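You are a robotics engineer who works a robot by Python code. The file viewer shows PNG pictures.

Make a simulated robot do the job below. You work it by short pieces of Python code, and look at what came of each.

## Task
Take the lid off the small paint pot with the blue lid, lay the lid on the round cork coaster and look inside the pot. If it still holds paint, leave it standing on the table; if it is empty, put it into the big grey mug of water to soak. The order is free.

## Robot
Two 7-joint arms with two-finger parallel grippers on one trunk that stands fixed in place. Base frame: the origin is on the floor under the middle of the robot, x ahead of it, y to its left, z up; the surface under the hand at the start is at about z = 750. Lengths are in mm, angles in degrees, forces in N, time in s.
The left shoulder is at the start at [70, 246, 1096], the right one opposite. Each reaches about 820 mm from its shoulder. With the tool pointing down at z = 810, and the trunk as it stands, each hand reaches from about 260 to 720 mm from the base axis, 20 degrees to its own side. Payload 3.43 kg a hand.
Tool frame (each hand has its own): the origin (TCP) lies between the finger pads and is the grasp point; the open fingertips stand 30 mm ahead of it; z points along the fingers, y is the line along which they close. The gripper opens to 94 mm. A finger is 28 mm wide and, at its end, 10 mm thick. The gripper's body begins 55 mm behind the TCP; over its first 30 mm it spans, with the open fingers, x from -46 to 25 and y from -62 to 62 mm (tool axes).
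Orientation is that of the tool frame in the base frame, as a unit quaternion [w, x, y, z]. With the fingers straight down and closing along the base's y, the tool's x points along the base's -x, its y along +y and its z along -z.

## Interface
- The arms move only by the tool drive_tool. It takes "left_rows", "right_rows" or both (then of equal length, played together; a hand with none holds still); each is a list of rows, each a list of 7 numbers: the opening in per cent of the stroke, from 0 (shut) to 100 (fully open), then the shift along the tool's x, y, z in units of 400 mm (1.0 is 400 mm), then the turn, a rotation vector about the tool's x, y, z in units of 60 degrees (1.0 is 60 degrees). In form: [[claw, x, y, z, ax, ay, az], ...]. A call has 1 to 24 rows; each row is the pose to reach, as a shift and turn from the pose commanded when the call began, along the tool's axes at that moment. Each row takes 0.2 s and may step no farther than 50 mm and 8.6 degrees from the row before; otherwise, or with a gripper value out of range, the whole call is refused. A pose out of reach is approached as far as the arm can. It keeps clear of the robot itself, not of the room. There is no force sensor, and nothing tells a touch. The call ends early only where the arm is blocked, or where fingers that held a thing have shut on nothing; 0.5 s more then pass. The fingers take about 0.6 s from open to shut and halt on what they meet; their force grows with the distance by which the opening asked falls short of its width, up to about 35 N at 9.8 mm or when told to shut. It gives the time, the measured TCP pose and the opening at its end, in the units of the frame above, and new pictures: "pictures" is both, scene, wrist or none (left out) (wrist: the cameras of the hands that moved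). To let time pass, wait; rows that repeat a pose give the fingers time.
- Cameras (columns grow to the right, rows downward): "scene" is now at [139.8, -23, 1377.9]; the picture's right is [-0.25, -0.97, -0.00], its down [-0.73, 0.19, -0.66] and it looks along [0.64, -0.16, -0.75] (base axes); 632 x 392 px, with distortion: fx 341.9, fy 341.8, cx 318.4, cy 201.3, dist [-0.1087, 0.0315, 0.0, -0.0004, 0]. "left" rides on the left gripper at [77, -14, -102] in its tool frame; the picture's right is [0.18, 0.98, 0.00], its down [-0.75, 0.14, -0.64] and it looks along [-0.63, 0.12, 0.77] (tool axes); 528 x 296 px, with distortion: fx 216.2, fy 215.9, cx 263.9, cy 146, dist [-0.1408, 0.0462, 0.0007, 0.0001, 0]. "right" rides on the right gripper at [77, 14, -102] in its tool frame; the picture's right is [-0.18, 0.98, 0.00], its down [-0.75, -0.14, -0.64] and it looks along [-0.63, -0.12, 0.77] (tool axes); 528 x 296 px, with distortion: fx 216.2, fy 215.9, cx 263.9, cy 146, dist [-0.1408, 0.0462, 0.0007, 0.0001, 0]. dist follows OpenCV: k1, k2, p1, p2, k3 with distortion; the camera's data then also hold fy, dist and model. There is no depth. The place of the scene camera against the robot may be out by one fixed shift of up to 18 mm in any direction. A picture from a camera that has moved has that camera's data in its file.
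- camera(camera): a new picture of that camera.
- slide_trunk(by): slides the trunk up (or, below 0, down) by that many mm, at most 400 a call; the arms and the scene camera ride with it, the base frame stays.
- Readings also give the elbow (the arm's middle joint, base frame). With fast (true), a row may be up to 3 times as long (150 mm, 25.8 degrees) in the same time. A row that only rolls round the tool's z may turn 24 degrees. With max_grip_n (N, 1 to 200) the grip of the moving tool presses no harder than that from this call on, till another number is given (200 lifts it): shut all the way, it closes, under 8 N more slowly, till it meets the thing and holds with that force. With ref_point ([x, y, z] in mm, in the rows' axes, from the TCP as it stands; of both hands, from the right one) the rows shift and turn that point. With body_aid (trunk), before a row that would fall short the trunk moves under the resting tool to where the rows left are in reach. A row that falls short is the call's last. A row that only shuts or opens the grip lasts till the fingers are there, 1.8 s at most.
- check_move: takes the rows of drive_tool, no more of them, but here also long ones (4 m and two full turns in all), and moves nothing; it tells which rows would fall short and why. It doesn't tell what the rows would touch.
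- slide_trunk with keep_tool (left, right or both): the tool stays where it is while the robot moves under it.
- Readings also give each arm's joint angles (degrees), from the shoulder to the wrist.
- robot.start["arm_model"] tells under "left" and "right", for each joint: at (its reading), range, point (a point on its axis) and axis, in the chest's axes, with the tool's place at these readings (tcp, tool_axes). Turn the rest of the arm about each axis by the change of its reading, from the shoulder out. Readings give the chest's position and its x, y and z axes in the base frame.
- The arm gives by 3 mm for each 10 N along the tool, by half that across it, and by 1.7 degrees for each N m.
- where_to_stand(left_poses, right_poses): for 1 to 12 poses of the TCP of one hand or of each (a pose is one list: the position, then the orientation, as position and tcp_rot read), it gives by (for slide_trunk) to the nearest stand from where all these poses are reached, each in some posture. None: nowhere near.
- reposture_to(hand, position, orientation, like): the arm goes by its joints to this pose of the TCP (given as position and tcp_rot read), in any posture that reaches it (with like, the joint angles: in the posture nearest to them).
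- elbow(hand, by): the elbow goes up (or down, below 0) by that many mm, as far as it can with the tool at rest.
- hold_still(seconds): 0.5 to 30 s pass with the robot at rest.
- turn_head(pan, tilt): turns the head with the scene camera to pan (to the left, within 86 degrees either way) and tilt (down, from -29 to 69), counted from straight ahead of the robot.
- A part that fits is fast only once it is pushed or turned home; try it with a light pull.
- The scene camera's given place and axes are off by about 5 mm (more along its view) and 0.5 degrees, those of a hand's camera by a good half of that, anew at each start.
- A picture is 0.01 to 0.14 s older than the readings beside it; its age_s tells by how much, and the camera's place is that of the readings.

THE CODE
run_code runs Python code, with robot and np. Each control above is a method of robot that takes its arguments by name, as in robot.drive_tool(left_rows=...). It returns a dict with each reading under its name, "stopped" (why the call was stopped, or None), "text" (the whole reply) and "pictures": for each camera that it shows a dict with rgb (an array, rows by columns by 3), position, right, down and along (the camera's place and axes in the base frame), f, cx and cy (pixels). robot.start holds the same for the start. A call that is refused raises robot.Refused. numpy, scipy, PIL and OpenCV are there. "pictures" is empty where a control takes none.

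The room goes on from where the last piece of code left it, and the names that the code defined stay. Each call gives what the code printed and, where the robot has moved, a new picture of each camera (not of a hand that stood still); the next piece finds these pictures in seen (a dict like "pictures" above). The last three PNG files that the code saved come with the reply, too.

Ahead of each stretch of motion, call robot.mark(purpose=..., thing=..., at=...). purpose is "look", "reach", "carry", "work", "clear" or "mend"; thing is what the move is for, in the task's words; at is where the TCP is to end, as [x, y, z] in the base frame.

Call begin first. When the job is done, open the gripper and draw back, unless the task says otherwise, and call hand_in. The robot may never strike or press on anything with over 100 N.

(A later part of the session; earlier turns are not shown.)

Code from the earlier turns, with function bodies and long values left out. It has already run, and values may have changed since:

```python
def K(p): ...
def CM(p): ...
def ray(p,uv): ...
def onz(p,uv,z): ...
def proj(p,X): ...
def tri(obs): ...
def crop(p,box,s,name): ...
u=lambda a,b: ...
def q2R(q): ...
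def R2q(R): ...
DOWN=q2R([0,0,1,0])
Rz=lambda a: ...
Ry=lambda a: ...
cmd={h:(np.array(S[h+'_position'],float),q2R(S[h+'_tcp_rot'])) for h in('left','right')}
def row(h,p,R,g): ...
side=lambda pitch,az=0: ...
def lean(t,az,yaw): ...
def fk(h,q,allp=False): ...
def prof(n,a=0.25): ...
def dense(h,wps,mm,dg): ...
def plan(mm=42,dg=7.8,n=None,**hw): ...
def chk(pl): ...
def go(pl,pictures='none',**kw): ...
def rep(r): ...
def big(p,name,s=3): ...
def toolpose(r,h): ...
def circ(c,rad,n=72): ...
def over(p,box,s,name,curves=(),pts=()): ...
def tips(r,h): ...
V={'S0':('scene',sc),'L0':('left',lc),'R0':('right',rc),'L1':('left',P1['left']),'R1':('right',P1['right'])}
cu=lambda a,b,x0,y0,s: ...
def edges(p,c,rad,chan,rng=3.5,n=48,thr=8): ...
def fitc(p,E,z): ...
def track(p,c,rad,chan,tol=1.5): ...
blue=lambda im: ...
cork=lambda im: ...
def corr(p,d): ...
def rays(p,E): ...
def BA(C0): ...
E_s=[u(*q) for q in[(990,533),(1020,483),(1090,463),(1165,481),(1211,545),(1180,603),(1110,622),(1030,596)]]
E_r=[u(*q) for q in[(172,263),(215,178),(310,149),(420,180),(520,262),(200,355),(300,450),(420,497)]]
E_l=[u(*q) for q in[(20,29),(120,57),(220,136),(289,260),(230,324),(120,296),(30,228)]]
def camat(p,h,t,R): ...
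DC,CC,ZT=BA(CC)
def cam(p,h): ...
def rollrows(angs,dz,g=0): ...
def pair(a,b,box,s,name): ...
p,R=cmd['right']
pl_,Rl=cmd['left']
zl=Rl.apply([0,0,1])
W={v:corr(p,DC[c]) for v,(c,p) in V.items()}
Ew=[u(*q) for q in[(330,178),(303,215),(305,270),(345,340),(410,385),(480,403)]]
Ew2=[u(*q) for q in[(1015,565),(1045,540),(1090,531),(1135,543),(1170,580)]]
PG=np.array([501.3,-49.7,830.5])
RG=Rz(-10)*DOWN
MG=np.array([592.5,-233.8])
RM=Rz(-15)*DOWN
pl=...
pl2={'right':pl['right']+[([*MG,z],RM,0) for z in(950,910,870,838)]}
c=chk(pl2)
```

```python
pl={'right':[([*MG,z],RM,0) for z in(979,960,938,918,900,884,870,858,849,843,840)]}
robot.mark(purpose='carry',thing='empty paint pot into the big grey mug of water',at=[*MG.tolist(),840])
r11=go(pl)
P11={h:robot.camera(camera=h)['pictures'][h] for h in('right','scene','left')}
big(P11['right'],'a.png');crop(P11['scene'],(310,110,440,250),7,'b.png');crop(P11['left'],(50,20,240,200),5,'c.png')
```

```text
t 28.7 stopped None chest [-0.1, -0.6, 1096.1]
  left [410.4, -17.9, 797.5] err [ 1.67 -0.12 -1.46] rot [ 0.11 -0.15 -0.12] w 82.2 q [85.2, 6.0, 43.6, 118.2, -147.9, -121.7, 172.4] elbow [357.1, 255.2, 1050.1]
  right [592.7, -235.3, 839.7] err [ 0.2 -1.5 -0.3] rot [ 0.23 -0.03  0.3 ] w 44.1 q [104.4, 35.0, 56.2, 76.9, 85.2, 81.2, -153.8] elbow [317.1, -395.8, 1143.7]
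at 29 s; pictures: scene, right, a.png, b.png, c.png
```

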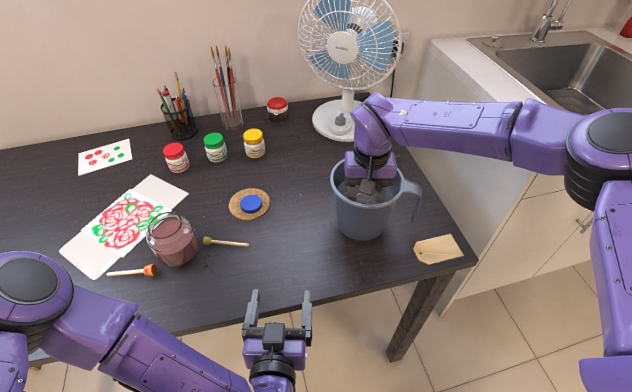

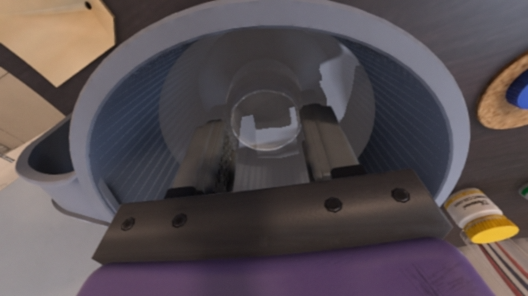

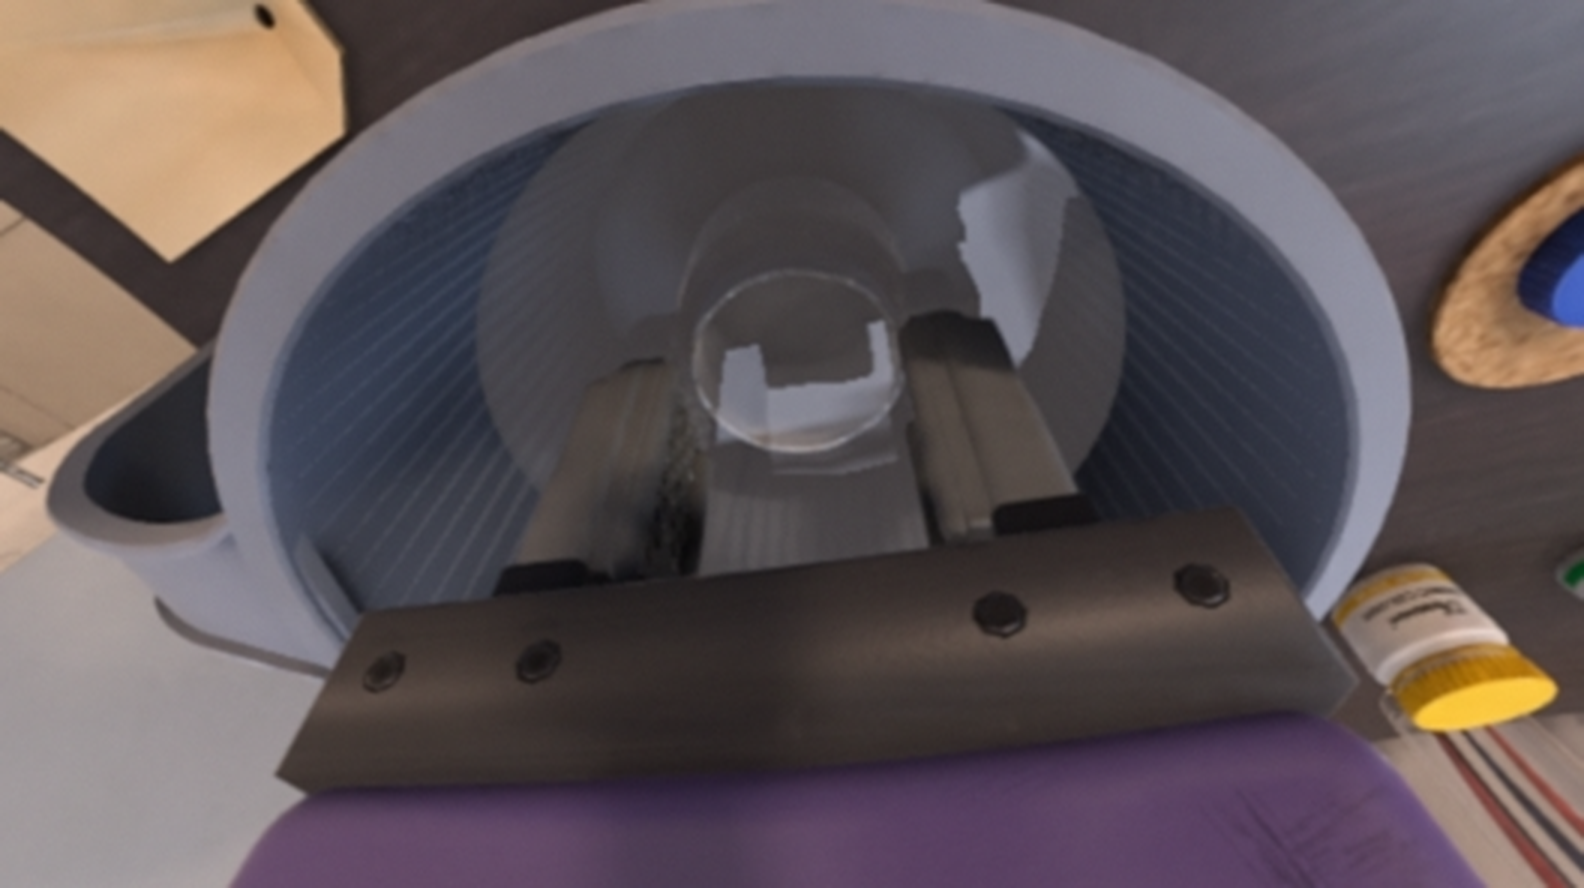

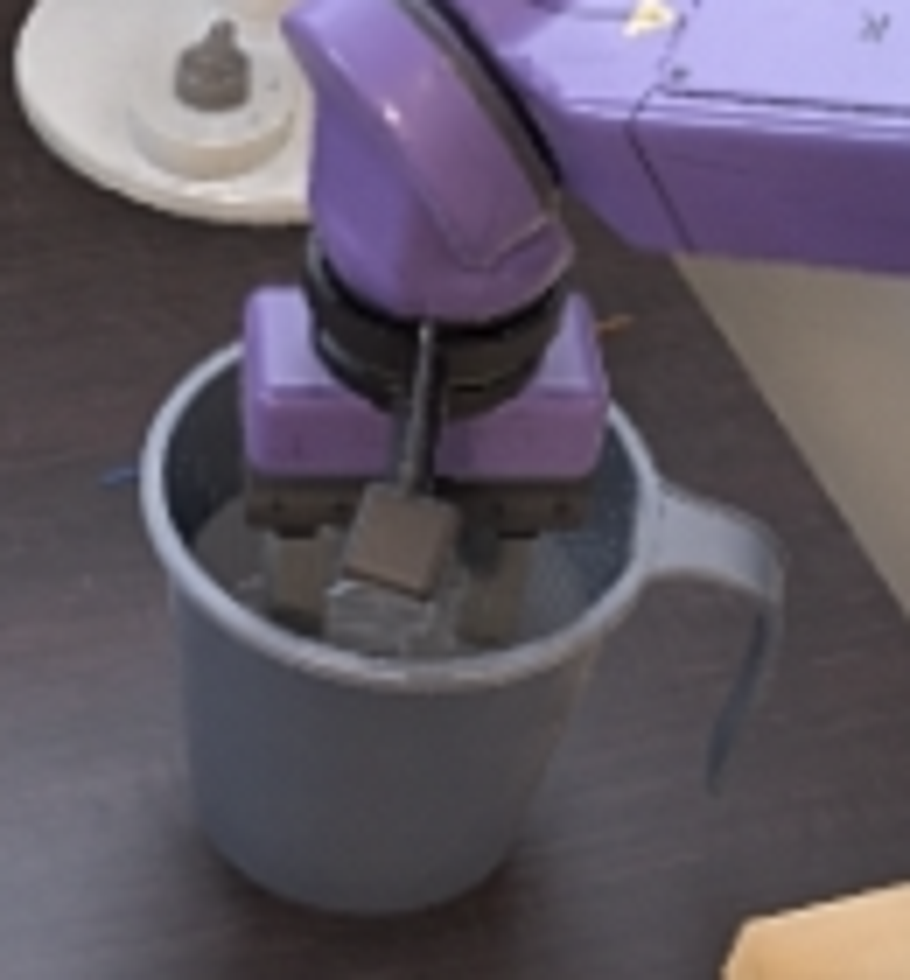

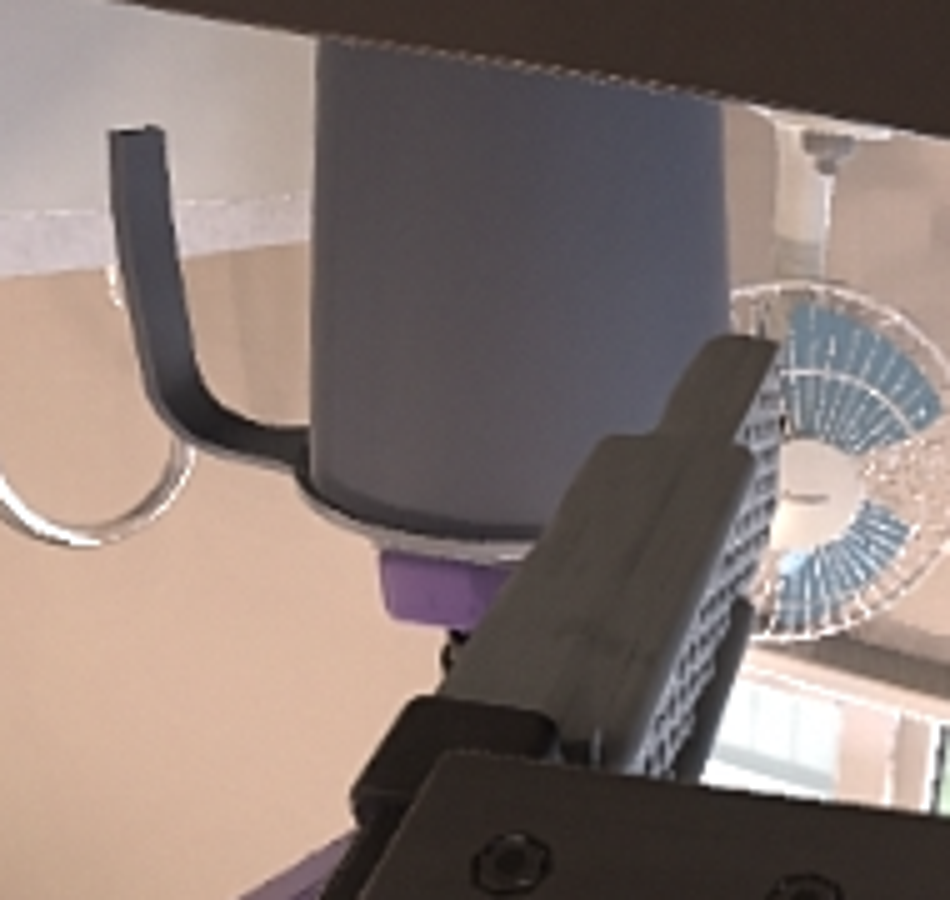

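```python
pl={'right':[([*MG,840],RM,66)]+[([*MG,z],RM,66) for z in(846,862,886,914,942)]+[([MG[0]-3,MG[1],968],RM,80),([MG[0]-12,MG[1]-2,990],RM,100),([MG[0]-22,MG[1]-4,1004],RM,100),([MG[0]-27,MG[1]-5,1010],RM,100)]}
c=chk(pl);print(c)
if c.startswith('every'):
    robot.mark(purpose='clear',thing='paint pot in the big grey mug of water',at=[float(v) for v in pl['right'][-1][0]])
    r12=go(pl)
    P12={h:robot.camera(camera=h)['pictures'][h] for h in('right','scene')}
    big(P12['right'],'a.png');big(P12['scene'],'b.png');crop(P12['right'],(190,0,360,160),6,'c.png')
```

```text
every row is in reach
t 31.7 stopped None chest [-0.1, -0.7, 1096.1]
  left [410.5, -17.9, 797.5] err [ 1.77 -0.12 -1.46] rot [ 0.11 -0.15 -0.12] w 82.2 q [85.2, 6.0, 43.6, 118.2, -147.9, -121.7, 172.4] elbow [357.1, 255.2, 1050.1]
  right [565.7, -237.3, 1009.1] err [ 0.2  1.5 -0.9] rot [ 0.2  -0.26 -0.06] w 93.8 q [125.1, 38.9, 56.3, 83.6, 86.5, 100.8, -160.9] elbow [279.1, -410.3, 1220.8]
at 32 s; pictures: scene, right, a.png, b.png, c.png
```

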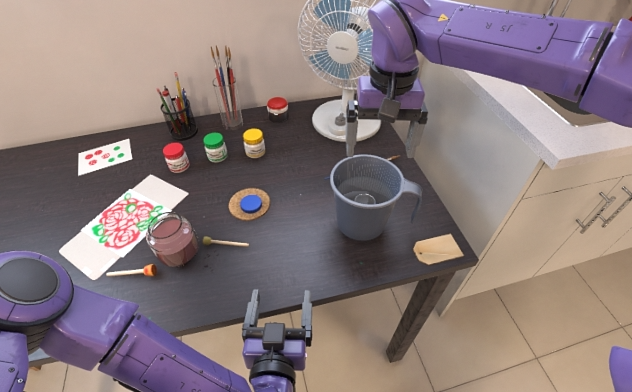

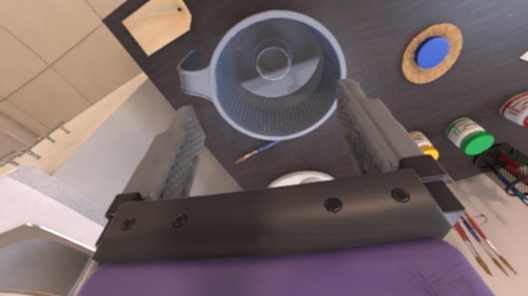

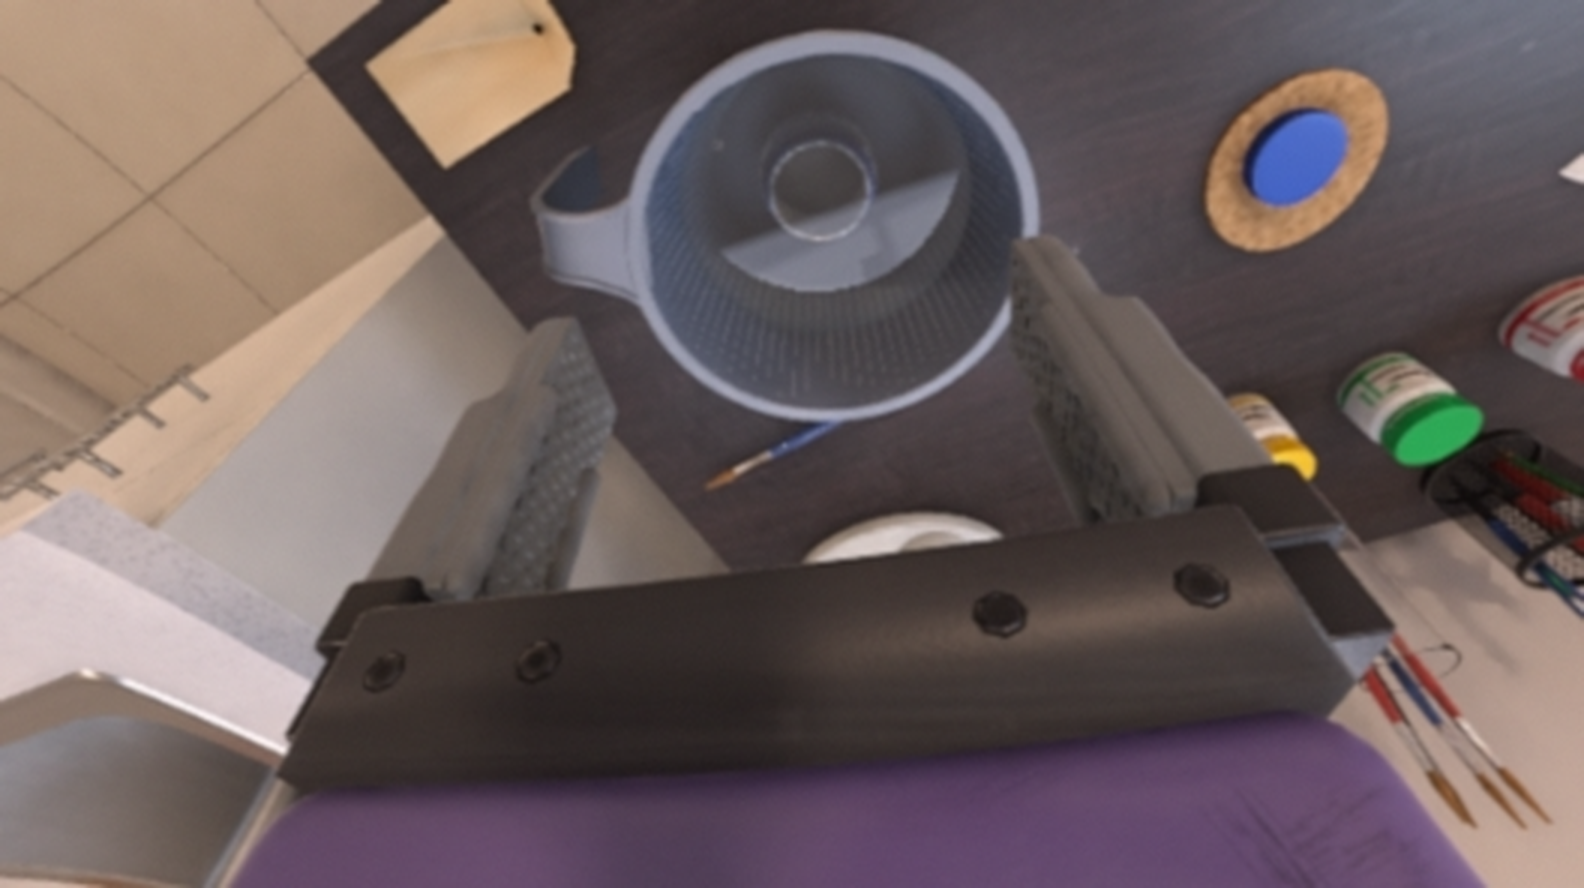

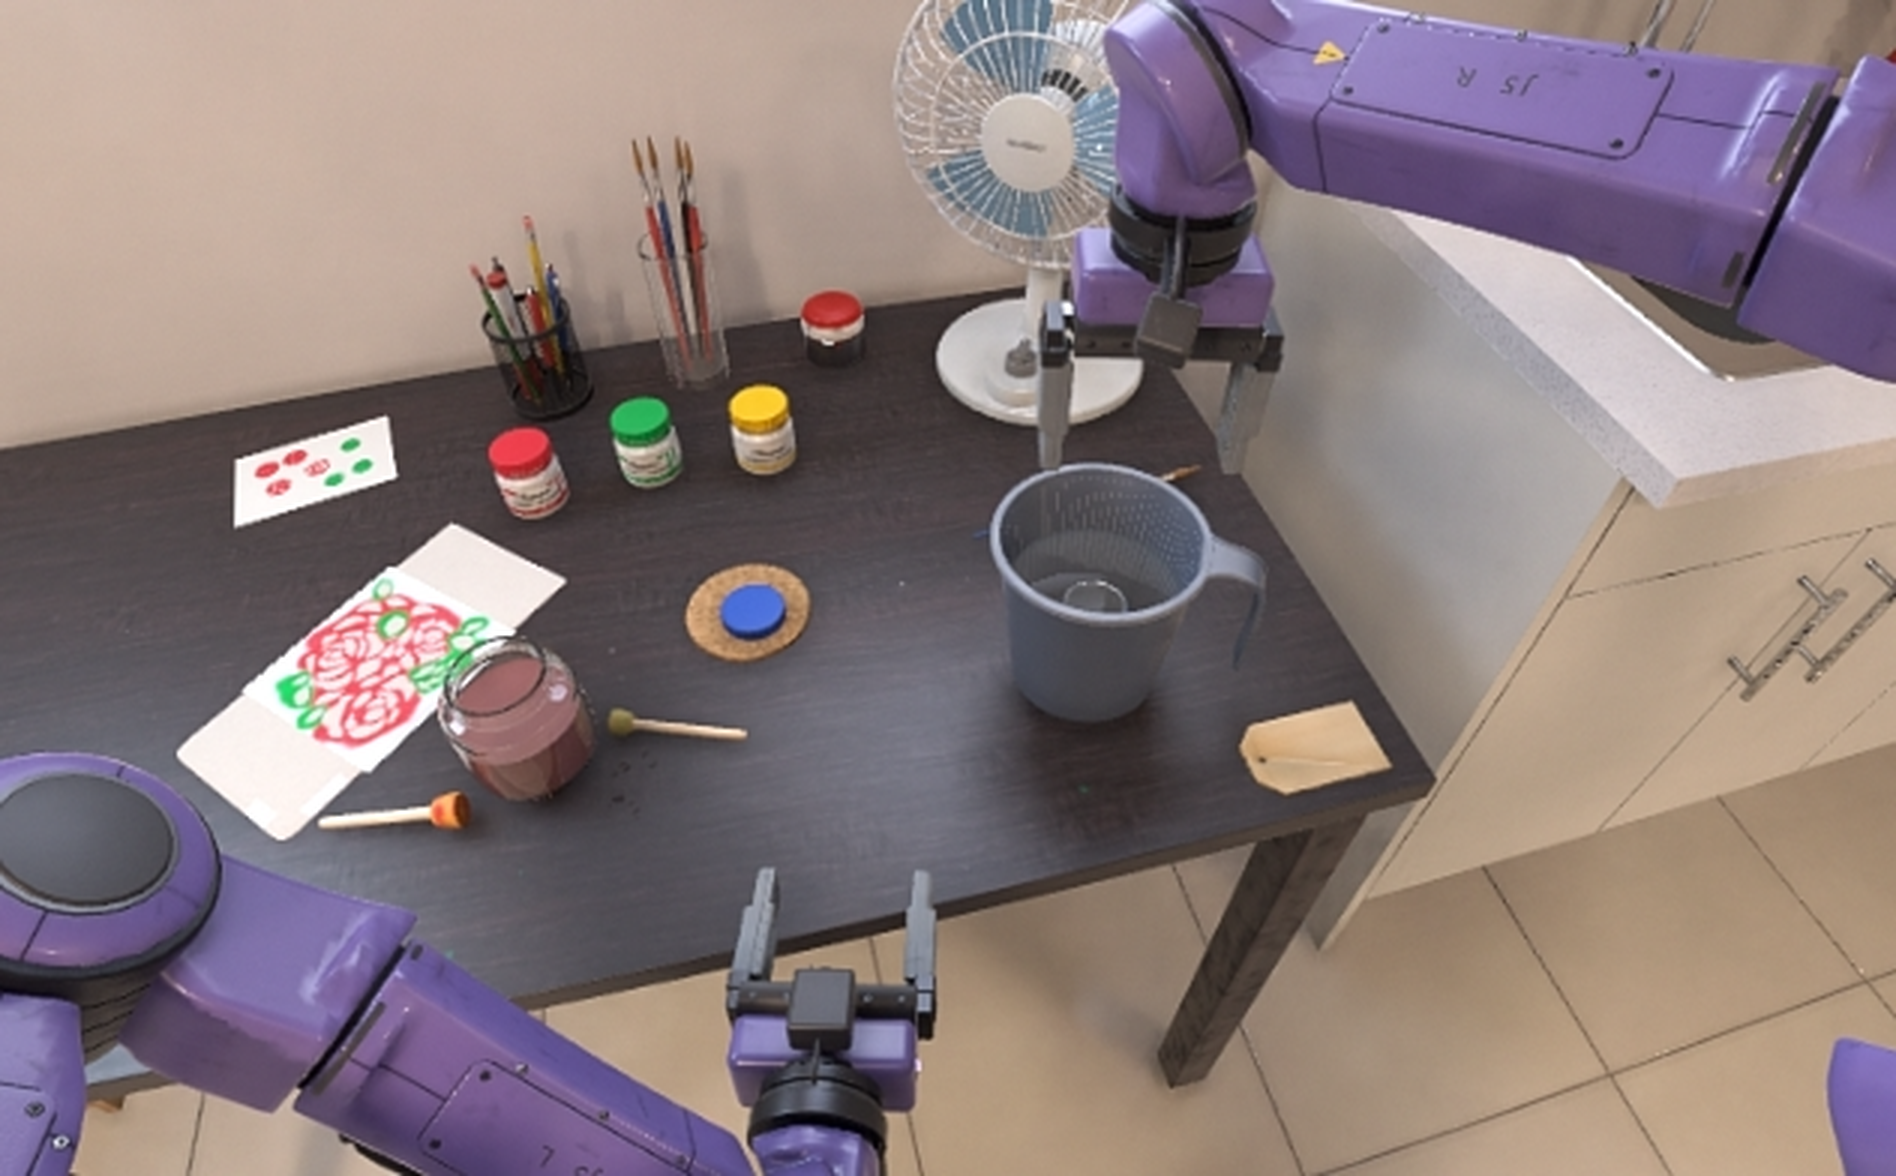

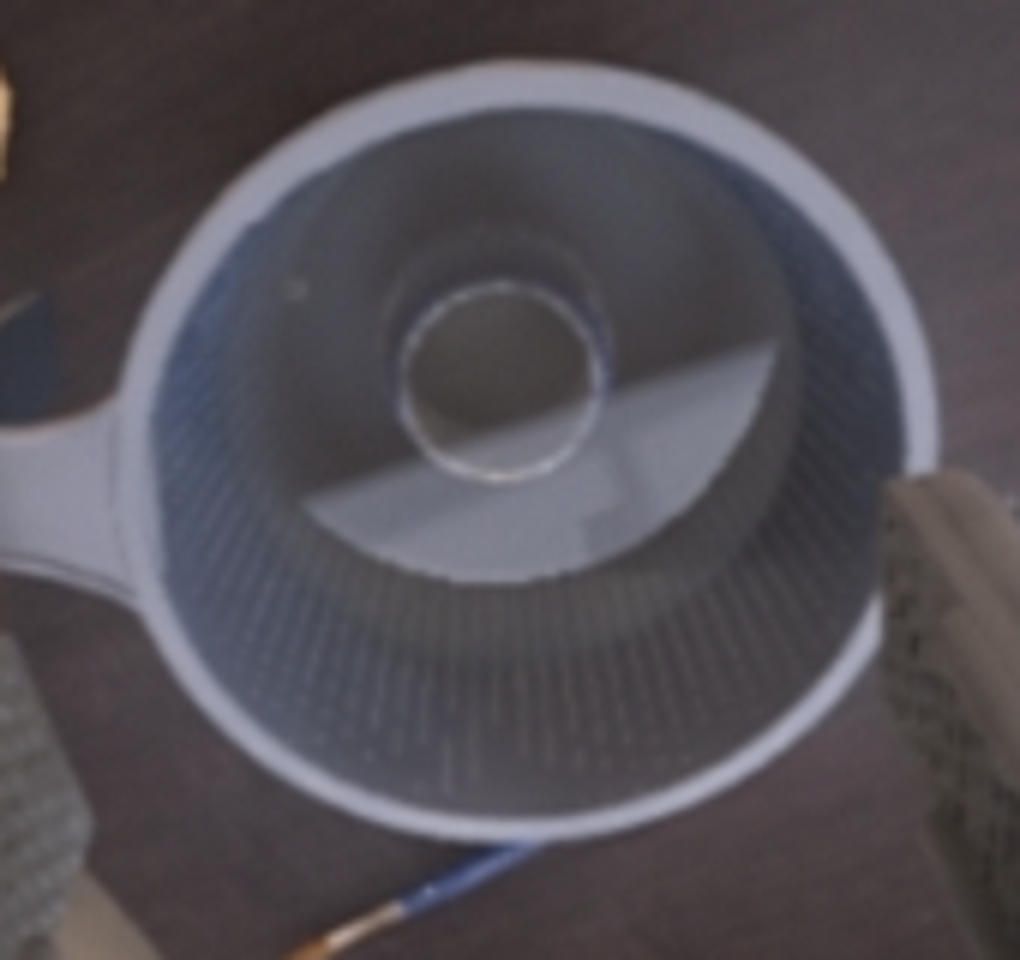

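Request:
hand_in()

```text
Handed in.
```

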